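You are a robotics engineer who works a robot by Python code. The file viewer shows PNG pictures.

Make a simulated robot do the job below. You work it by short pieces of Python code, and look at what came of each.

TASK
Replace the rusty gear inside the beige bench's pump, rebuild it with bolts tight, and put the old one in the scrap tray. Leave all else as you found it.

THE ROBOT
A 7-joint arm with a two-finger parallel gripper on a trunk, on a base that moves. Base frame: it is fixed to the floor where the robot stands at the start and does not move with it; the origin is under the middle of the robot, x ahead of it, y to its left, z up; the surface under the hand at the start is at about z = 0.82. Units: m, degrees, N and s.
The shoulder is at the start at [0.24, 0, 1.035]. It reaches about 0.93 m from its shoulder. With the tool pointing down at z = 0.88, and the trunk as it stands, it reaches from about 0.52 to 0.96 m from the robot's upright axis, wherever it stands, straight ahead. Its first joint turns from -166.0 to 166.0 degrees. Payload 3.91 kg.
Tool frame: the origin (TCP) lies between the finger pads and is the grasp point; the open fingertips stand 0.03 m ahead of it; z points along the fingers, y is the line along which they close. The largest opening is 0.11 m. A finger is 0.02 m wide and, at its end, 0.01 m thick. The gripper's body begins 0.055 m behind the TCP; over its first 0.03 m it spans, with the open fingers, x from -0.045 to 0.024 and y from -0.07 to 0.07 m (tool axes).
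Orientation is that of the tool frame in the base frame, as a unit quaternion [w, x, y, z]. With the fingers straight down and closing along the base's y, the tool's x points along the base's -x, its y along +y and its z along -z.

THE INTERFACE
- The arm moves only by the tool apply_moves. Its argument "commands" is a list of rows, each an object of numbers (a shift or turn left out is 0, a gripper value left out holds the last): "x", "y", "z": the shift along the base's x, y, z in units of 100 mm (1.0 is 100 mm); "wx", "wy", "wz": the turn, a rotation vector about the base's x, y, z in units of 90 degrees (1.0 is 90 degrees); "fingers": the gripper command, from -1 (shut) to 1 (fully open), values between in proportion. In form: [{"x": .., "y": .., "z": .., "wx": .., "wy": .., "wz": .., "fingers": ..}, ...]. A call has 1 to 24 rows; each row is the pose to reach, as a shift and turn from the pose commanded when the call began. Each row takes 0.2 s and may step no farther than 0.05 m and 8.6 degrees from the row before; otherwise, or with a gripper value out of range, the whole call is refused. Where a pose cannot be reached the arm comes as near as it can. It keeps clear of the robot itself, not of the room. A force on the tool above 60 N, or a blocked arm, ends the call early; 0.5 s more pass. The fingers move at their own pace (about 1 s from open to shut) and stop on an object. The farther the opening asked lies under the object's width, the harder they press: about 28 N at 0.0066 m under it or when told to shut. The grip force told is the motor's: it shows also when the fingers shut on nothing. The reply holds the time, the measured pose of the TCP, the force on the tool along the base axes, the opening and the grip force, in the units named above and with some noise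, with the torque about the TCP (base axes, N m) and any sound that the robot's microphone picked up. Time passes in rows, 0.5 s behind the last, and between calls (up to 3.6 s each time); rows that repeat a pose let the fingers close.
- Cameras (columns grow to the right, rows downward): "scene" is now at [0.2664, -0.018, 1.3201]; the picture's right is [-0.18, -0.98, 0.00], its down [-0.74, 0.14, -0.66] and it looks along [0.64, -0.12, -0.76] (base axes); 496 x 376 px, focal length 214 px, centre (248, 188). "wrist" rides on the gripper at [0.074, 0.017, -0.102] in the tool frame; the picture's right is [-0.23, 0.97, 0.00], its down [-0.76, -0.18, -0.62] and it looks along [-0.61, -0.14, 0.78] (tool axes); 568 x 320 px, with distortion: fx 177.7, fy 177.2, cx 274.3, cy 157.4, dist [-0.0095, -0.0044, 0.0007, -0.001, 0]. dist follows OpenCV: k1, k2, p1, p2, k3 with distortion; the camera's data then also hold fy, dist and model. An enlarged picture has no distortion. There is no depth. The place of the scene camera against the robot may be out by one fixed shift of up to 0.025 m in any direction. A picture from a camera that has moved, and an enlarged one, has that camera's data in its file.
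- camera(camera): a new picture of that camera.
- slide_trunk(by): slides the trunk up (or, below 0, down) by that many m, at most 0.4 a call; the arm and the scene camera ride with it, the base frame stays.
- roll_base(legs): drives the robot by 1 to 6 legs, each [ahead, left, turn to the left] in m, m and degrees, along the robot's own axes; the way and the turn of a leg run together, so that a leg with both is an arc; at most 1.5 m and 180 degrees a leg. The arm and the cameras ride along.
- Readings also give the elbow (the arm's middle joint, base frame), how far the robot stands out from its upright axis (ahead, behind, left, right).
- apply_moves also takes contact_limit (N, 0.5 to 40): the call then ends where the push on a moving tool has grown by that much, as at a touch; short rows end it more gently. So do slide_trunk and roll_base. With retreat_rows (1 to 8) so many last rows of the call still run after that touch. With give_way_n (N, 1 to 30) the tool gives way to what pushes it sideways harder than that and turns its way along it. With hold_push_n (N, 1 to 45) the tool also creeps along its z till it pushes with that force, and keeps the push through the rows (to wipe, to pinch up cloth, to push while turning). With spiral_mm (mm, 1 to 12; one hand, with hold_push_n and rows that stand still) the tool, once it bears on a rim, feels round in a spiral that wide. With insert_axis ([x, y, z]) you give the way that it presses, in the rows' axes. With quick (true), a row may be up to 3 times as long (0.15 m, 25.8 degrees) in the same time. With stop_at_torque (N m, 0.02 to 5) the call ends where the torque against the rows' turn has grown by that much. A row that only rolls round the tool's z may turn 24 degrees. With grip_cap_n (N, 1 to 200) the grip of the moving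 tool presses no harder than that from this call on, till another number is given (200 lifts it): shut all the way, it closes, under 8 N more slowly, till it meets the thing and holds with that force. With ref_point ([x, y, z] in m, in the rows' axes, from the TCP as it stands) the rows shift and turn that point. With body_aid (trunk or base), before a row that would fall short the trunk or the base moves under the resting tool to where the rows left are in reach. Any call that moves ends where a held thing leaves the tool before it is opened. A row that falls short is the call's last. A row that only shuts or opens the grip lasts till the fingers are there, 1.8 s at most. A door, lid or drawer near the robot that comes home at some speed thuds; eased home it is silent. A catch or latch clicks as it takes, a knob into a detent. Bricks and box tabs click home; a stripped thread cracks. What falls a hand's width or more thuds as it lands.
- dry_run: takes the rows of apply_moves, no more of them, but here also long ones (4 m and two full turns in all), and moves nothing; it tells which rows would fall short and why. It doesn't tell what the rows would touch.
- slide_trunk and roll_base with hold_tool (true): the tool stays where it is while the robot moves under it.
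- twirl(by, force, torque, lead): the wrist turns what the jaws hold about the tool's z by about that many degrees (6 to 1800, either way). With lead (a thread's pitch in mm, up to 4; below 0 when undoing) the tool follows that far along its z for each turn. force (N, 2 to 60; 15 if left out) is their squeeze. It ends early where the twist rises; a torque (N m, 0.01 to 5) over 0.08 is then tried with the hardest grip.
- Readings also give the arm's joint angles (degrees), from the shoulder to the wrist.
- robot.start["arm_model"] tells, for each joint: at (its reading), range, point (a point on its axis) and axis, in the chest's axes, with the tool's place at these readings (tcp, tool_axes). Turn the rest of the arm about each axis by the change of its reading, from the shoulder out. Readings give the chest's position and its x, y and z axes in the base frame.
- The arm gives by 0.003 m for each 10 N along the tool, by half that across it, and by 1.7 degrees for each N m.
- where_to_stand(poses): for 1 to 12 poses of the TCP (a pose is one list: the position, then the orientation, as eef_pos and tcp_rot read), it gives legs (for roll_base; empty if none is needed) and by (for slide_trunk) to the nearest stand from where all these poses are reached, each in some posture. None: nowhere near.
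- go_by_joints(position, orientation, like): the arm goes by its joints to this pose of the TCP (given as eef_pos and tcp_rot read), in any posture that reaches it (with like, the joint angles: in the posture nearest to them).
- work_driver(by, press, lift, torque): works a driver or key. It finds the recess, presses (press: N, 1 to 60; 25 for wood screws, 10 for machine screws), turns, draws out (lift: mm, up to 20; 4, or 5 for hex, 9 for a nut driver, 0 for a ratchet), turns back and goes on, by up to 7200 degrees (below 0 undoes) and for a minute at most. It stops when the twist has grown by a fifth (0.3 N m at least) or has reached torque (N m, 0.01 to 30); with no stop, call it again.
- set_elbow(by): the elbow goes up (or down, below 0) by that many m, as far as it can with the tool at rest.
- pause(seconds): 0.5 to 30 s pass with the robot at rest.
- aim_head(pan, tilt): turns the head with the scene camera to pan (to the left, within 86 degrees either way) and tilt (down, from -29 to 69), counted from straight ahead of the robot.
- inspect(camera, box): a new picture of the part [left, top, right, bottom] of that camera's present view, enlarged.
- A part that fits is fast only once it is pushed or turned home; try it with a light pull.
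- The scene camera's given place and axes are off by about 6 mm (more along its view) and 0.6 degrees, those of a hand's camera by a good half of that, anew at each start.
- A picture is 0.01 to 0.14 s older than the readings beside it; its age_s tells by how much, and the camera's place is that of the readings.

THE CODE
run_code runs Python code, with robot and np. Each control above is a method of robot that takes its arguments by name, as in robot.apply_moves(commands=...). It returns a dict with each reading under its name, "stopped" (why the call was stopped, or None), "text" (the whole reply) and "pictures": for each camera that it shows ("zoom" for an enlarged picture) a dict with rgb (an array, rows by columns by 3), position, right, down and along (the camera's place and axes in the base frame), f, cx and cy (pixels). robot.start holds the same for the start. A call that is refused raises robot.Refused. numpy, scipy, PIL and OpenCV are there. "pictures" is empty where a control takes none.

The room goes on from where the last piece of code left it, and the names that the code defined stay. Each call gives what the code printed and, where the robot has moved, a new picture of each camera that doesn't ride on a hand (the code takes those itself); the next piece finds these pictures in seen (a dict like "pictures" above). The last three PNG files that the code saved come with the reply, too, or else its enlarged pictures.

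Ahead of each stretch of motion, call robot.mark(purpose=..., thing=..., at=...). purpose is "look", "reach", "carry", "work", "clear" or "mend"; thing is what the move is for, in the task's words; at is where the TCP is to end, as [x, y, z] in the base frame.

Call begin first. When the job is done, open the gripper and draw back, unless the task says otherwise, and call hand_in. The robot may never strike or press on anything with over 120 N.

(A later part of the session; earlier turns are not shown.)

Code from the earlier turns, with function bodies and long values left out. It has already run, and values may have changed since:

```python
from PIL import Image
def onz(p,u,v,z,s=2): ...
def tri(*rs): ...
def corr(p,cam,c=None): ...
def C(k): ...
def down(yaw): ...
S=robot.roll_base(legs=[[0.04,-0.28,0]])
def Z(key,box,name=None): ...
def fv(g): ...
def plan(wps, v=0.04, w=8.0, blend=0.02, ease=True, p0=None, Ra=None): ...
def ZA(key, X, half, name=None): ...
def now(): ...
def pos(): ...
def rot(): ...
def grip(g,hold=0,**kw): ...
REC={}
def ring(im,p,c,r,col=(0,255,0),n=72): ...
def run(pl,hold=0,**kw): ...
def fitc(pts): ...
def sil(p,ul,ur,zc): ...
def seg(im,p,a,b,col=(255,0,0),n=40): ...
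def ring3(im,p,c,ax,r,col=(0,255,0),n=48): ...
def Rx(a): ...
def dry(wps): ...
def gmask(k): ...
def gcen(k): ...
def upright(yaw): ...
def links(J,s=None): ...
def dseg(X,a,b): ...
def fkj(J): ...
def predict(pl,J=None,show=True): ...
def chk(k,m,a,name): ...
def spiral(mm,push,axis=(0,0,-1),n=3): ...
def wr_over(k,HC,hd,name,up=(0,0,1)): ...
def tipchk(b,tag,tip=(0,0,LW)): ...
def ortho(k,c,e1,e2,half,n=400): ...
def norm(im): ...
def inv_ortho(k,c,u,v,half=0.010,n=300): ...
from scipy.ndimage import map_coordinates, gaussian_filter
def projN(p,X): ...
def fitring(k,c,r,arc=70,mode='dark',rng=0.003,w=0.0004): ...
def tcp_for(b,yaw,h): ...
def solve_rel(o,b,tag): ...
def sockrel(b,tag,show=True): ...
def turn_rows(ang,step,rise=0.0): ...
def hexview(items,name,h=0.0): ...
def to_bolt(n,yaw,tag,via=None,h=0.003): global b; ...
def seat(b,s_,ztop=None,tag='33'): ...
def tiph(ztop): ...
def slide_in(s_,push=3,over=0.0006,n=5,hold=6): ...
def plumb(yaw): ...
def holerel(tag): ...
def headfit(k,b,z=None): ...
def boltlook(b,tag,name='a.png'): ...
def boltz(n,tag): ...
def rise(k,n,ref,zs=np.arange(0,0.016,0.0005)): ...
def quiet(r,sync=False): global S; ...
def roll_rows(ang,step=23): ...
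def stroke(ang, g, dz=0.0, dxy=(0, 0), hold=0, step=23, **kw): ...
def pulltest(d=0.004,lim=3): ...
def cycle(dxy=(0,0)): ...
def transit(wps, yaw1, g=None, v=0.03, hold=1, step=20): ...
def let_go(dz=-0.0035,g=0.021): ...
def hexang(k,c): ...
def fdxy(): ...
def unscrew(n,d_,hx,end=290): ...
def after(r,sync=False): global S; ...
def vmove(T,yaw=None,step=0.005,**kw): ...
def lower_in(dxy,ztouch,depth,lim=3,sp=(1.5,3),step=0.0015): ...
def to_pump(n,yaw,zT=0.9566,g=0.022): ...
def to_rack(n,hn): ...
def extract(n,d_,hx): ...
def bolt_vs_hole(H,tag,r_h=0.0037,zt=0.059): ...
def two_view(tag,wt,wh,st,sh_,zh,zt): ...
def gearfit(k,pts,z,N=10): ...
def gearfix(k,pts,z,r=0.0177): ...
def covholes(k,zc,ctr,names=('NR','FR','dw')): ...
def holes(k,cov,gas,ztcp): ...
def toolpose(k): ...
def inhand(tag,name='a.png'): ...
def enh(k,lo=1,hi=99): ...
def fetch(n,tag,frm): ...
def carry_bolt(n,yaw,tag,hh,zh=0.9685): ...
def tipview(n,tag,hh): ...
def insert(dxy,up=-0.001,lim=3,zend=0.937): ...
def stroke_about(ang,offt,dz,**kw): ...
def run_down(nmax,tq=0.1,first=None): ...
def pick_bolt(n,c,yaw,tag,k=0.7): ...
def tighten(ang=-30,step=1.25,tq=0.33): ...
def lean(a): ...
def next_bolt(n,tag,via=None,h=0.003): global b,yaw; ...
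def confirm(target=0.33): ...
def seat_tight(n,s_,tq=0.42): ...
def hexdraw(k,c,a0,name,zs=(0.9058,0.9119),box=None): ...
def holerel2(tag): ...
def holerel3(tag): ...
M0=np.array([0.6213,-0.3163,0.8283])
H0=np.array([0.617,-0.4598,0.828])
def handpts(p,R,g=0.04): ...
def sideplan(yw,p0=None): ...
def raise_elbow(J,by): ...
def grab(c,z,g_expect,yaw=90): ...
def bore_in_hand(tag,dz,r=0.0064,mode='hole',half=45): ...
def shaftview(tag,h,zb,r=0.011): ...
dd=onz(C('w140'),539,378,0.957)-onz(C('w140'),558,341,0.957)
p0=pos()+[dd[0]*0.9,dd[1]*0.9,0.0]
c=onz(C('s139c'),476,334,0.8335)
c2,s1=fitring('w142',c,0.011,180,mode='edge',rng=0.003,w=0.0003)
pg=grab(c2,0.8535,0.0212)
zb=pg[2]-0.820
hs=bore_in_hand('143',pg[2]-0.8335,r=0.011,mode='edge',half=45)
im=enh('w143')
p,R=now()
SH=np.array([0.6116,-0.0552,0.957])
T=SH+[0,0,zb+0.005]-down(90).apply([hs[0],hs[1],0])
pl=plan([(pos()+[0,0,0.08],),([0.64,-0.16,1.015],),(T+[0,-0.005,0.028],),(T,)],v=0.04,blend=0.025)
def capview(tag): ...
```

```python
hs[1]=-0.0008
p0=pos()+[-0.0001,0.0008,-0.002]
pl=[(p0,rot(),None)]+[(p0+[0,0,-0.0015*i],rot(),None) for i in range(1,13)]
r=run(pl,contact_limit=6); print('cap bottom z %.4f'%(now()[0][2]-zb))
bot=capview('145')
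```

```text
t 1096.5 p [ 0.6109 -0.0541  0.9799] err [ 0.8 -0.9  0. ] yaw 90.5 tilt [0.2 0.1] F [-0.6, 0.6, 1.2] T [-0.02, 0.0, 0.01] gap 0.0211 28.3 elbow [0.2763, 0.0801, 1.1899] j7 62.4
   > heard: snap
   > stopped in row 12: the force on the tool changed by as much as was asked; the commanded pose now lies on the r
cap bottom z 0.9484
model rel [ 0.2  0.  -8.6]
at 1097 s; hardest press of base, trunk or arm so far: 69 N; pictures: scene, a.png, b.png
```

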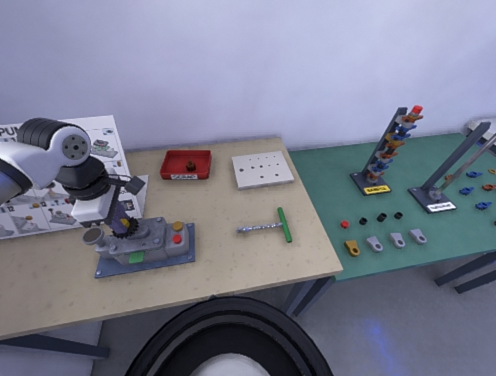

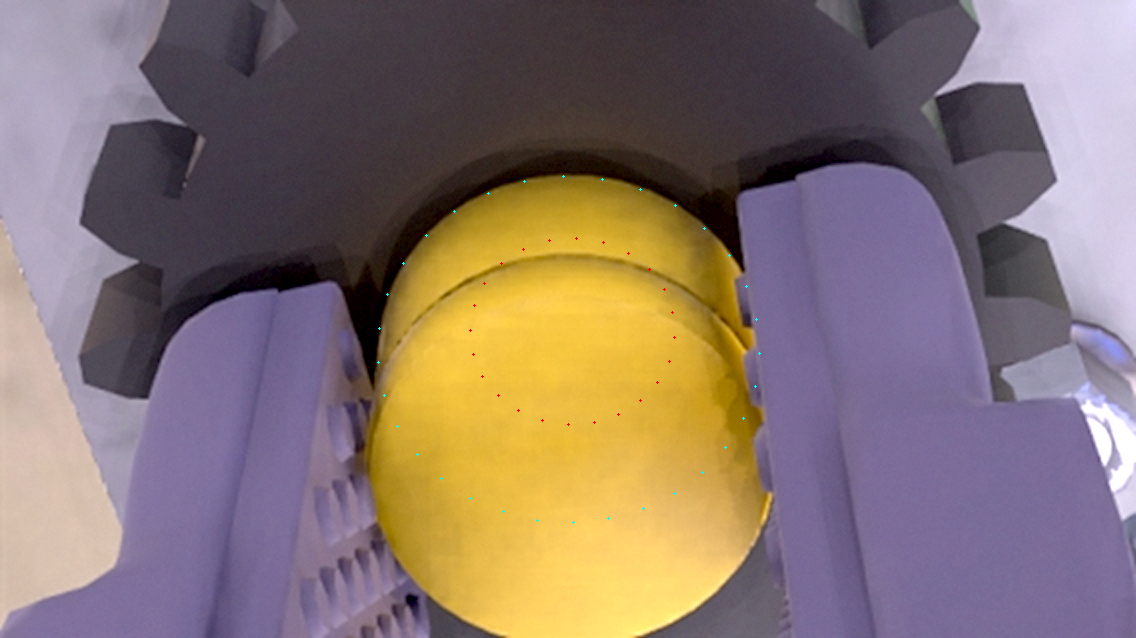

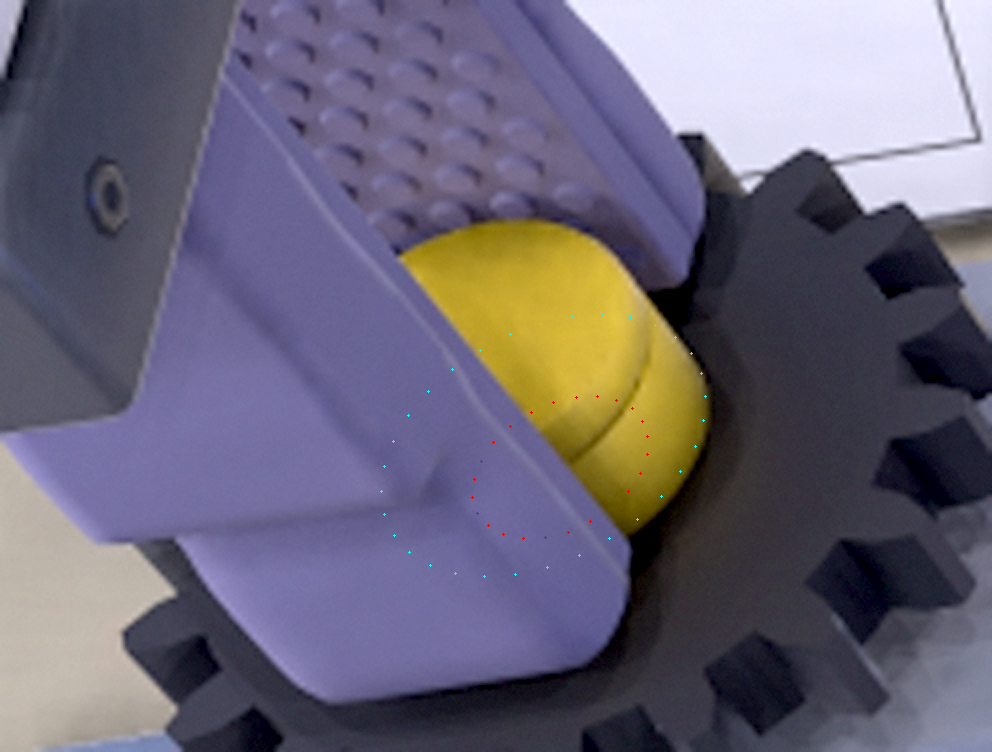

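```python
robot.mark(purpose='work',thing='yellow shaft cap: press home and check',at=list(pos()))
p0=pos(); r=run([(p0+[0,0,-0.001*i],rot(),None) for i in range(1,6)],contact_limit=10); z1=now()[0][2]
p0=pos(); r=run([(p0+[0,0,0.0005*i],rot(),None) for i in range(1,4)],hold=2); print('pull',r['force'],r.get('mean force'),'z',z1,now()[0][2])
```

```text
t 1097.7 p [ 0.6109 -0.0541  0.9799] err [ 0.8 -0.9  5. ] yaw 90.5 tilt [0.3 0.2] F [1.1, 0.7, 9.8] T [-0.01, 0.01, 0.01] gap 0.0211 28.8 elbow [0.2763, 0.0801, 1.1899] j7 62.4
t 1098.8 p [ 0.6109 -0.054   0.9799] err [ 0.8 -0.8  3.5] yaw 90.5 tilt [0.3 0.2] F [0.0, -0.1, 6.0] T [0.01, -0.01, 0.0] gap 0.0211 27.6 elbow [0.2763, 0.0801, 1.1899] j7 62.4
   > mean force: [-0.55, 0.19, 4.9]
pull [0.0, -0.1, 6.0] [-0.55, 0.19, 4.9] z 0.9799171955749938 0.9798996390494046
at 1099 s; hardest press of base, trunk or arm so far: 69 N; pictures: scene
```

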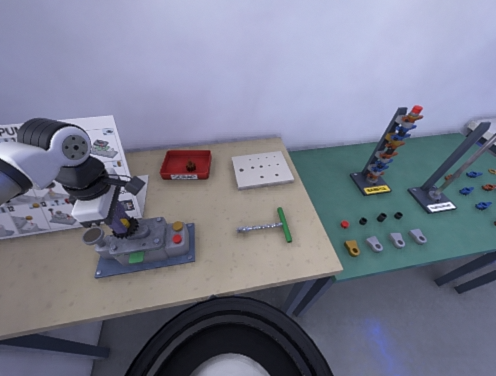

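```python
p0=pos(); r=run([(p0+[0,0,0.001*i],rot(),None) for i in (1,2,2.6,3.0)],hold=2); print('pull',r['force'],r.get('mean force'),'z',now()[0][2])
```

```text
t 1100.1 p [ 0.6109 -0.0541  0.98  ] err [ 0.8 -0.9  0.5] yaw 90.5 tilt [0.2 0.1] F [0.0, 0.0, -0.7] T [0.0, 0.02, -0.02] gap 0.0211 28.1 elbow [0.2763, 0.0801, 1.1899] j7 62.4
   > mean force: [0.02, -0.06, -0.19]
pull [0.0, 0.0, -0.7] [0.02, -0.06, -0.19] z 0.9799556119919992
at 1100 s; hardest press of base, trunk or arm so far: 69 N; pictures: scene
```

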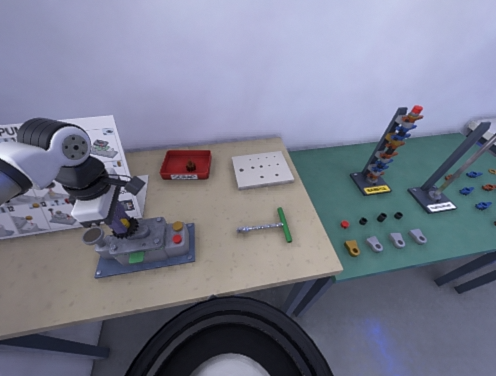

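```python
p0=pos(); r=run([(p0+[0,0,0.001*i],rot(),None) for i in (0.8,1.5)],hold=2); print('pull',r['force'],r.get('mean force'),'z',now()[0][2])
```

```text
t 1101.0 p [ 0.6107 -0.0544  0.9805] err [ 0.6 -1.2 -0.4] yaw 90.3 tilt [0.2 0.1] F [-0.8, -0.4, -1.7] T [0.01, 0.03, 0.0] gap 0.0211 27.7 elbow [0.2734, 0.0774, 1.1883] j7 62.4
   > mean force: [0.52, 0.4, -2.41]
pull [-0.8, -0.4, -1.7] [0.52, 0.4, -2.41] z 0.9804726406763358
at 1101 s; hardest press of base, trunk or arm so far: 69 N; pictures: scene
```

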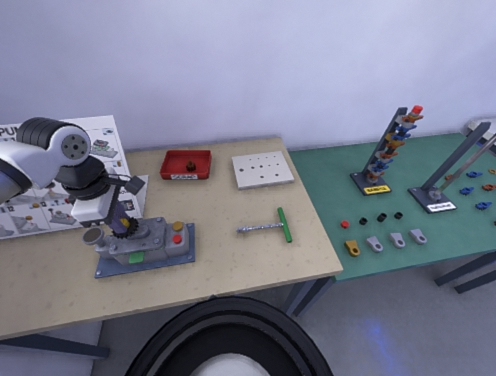

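```python
robot.mark(purpose='clear',thing='yellow shaft cap and pump',at=[0.59,-0.055,1.11])
run([(pos()+[0,0,-0.001],rot(),None),(pos()+[0,0,-0.001],rot(),fv(0.05))],hold=1)
pl=plan([(pos()+[0,0,0.05],None,0.11),([0.59,-0.055,1.11],)],v=0.03,blend=0.02); predict(pl); run(pl,hold=1)
ZA('s146',np.array([0.611,-0.075,0.90]),60,'a.png'); ZA('w146',np.array([0.611,-0.075,0.90]),110,'b.png'); Z('s146b',[140,120,350,280],'c.png')
```

```text
t 1102.5 p [ 0.6107 -0.0524  0.98  ] err [0.6 0.8 0. ] yaw 90.4 tilt [0.3 0.1] F [0.1, 0.4, 0.5] T [0.01, 0.02, 0.03] gap 0.0501 0.0 elbow [0.2745, 0.08, 1.1891] j7 62.5
   > mean force: [0.28, 0.02, 0.37]
pred J [-100.  108.   71.  120.   64.   96.   65.] min shaft 0.243 sheet 0.256 elbow z 1.211
t 1104.2 p [ 0.5911 -0.0553  1.1106] err [ 1.1 -0.3  0.6] yaw 90.3 tilt [0.4 0.2] F [0.2, 0.0, 0.9] T [0.01, -0.02, 0.01] gap 0.1098 0.1 elbow [0.253, 0.0568, 1.2427] j7 65.3
at 1104 s; hardest press of base, trunk or arm so far: 69 N; pictures: scene, a.png, b.png, c.png
```

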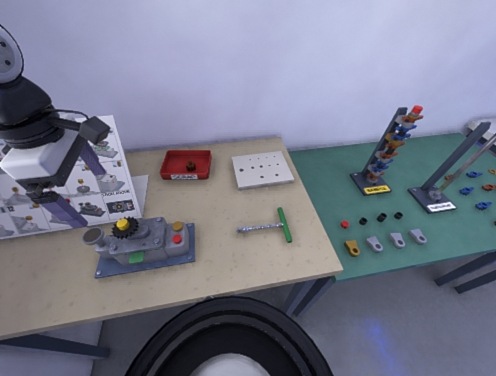

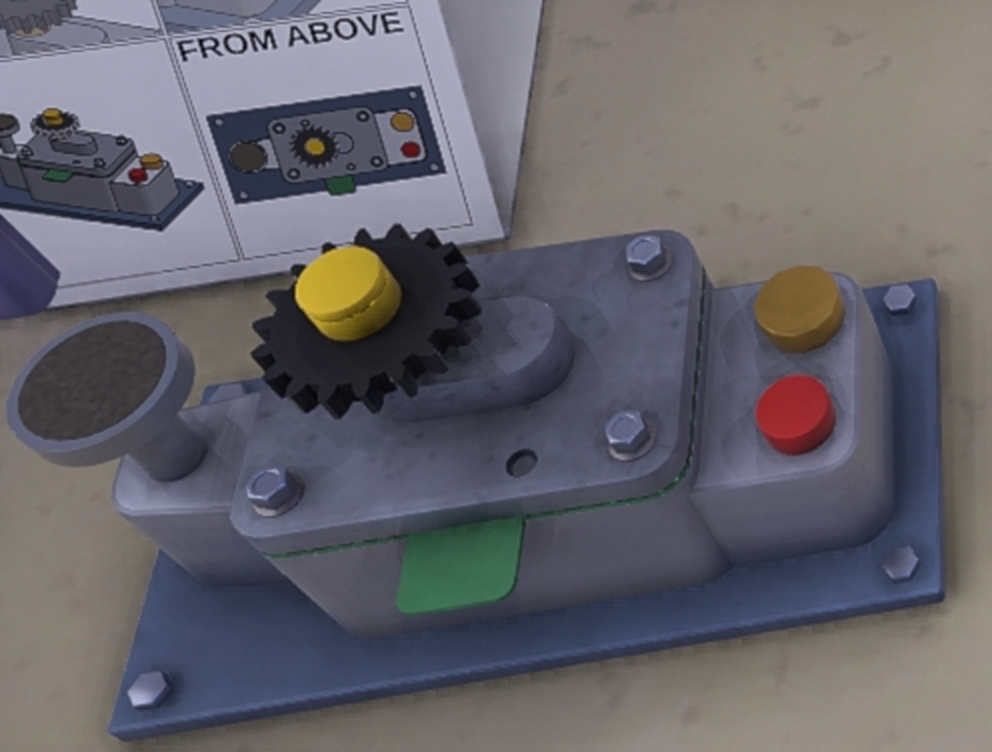

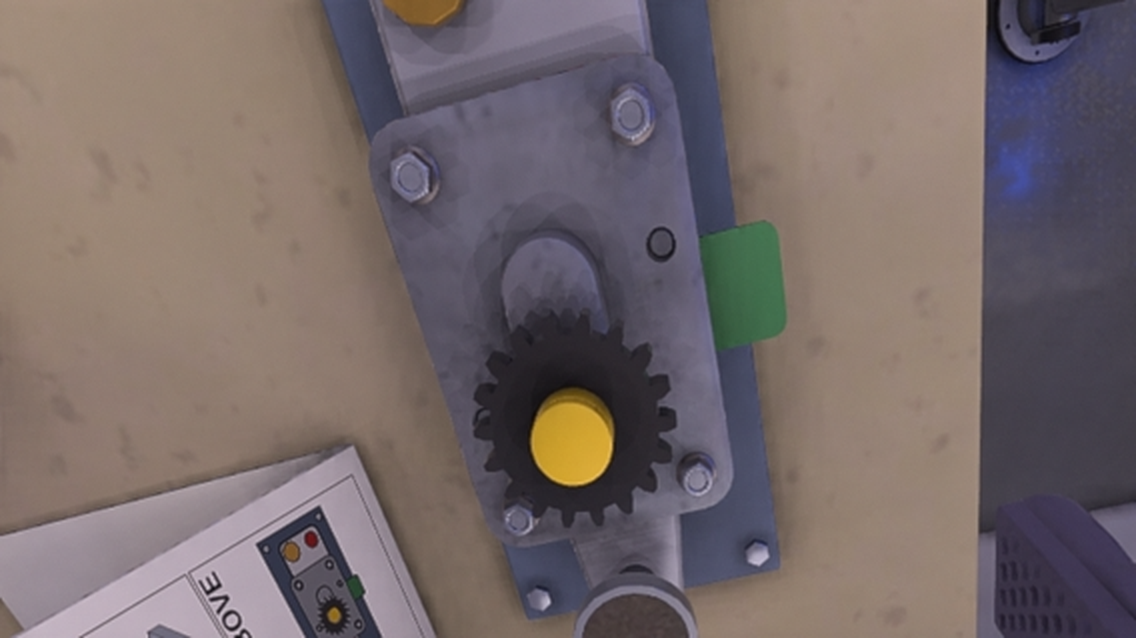

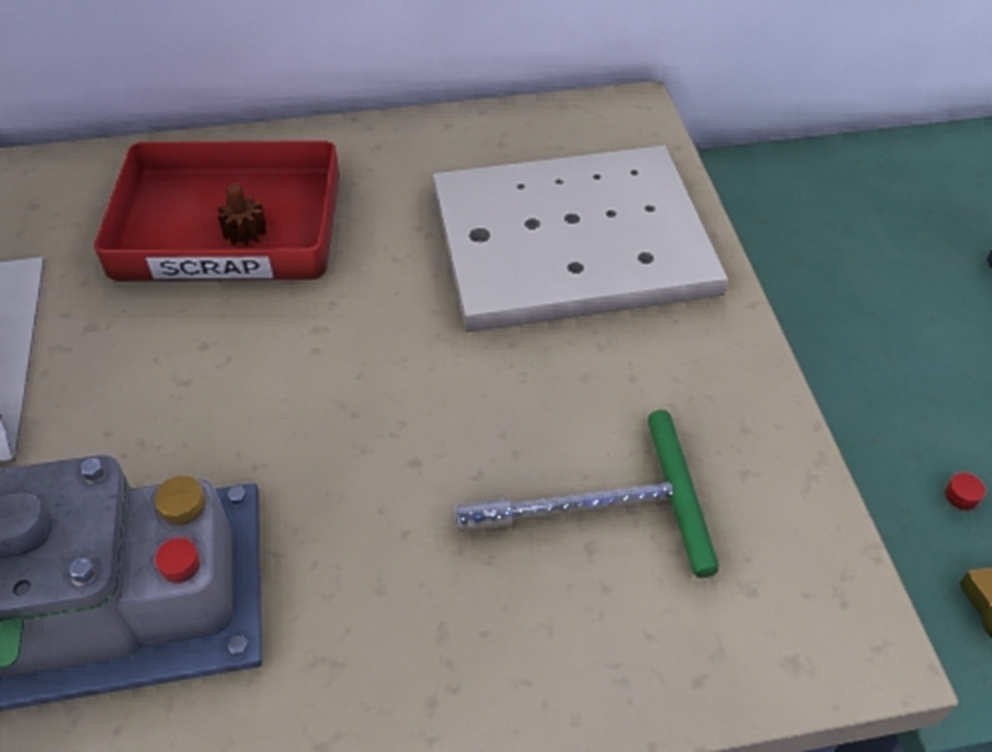

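```python
p0=robot.start['pictures']['scene']; p1=robot.camera(camera='scene')['pictures']['scene']
def topview(p,z=0.825):
    c=corr(p,'s'); xs=np.linspace(1.05,0.42,420); ys=np.linspace(0.35,-1.15,1000); X=np.array(np.meshgrid(xs,ys,indexing='ij')); Xw=np.stack([X[0],X[1],np.full_like(X[0],z)],-1)
    u,v=projN(c,Xw); a=np.asarray(p['rgb']).astype(float)
    return np.stack([map_coordinates(a[...,k],[v,u],order=1,cval=0) for k in range(3)],-1).astype('uint8')
Image.fromarray(np.vstack([topview(p0),topview(p1)])).save('a.png')
print('wrench mouth',onz(C('s146b'),458,518,0.8283),M0,'handle',onz(C('s146b'),683,492,0.828),H0)
ZA('s147',np.array([0.6113,-0.0555,0.955]),14,'b.png')
ct=tri([(C('s146'),342,277),(C('w146'),572,443)]) if False else None
print(onz(C('s146'),341,278,0.961),onz(C('w146'),572,443,0.961))
print([l for l in S['text'].split('\n') if l.startswith(('hardest','stops'))])
```

```text
wrench mouth [ 0.6227 -0.3184  0.8283] [ 0.6213 -0.3163  0.8283] handle [ 0.6161 -0.4632  0.828 ] [ 0.617  -0.4598  0.828 ]
[ 0.6121 -0.0553  0.961 ] [ 0.6112 -0.0545  0.961 ]
['hardest press of base, trunk or arm so far: 69 N', 'stops so far: 1']
at 1104 s; hardest press of base, trunk or arm so far: 69 N; pictures: a.png, b.png
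```

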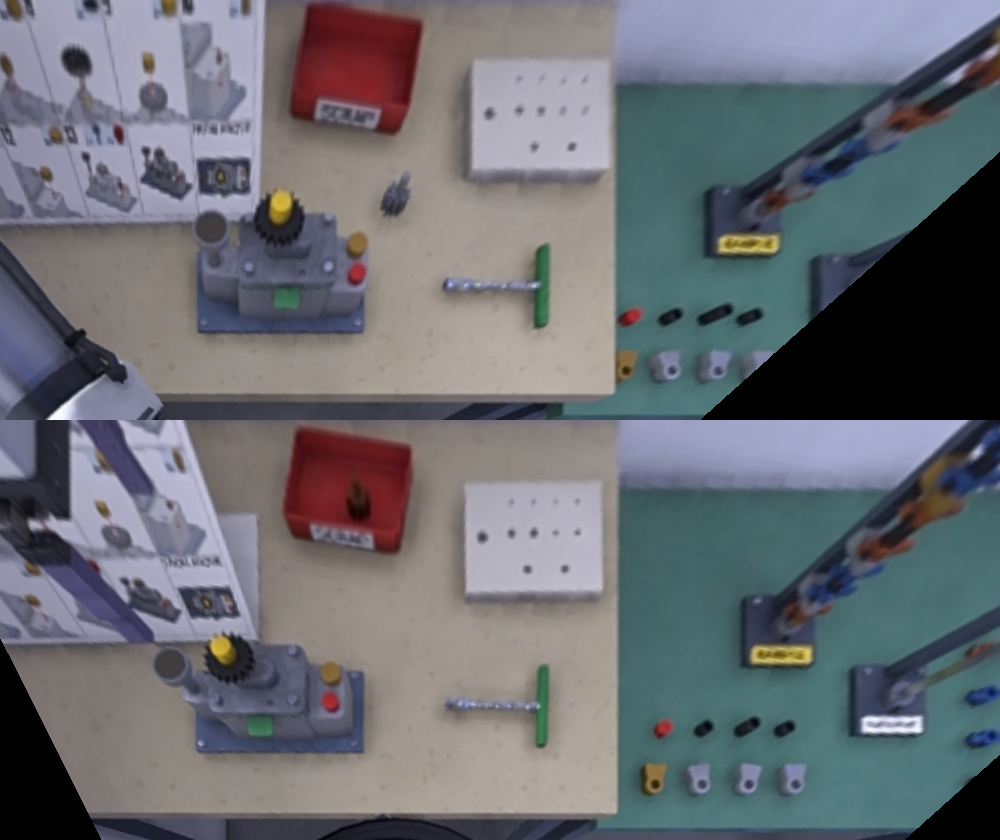

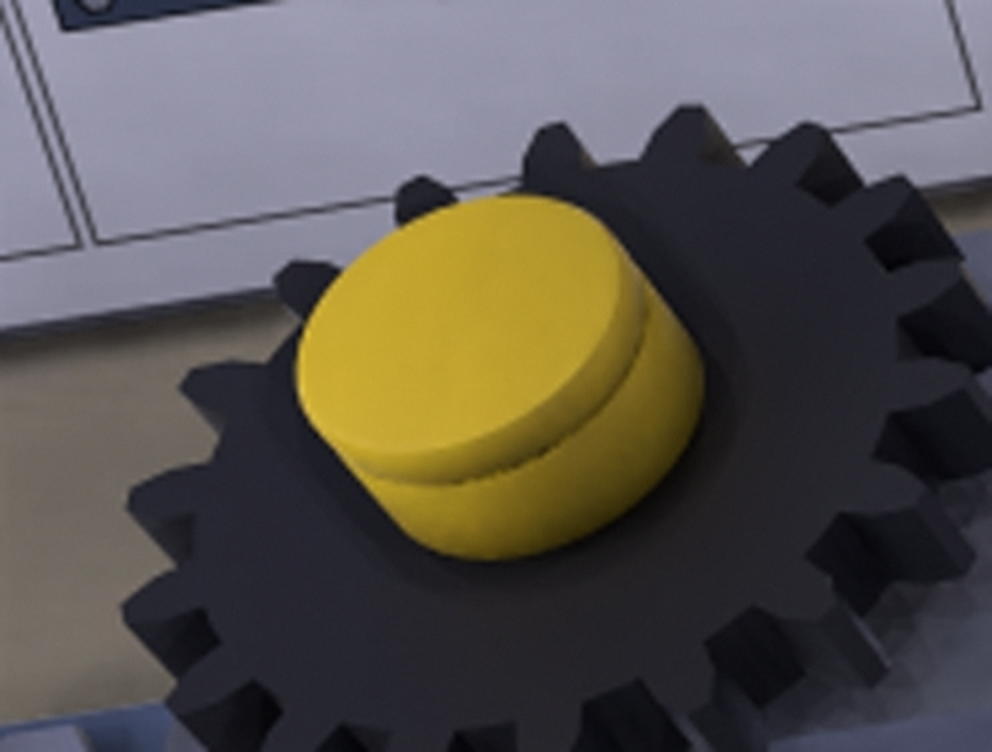

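Request:
hand_in()

```text
Handed in.
```

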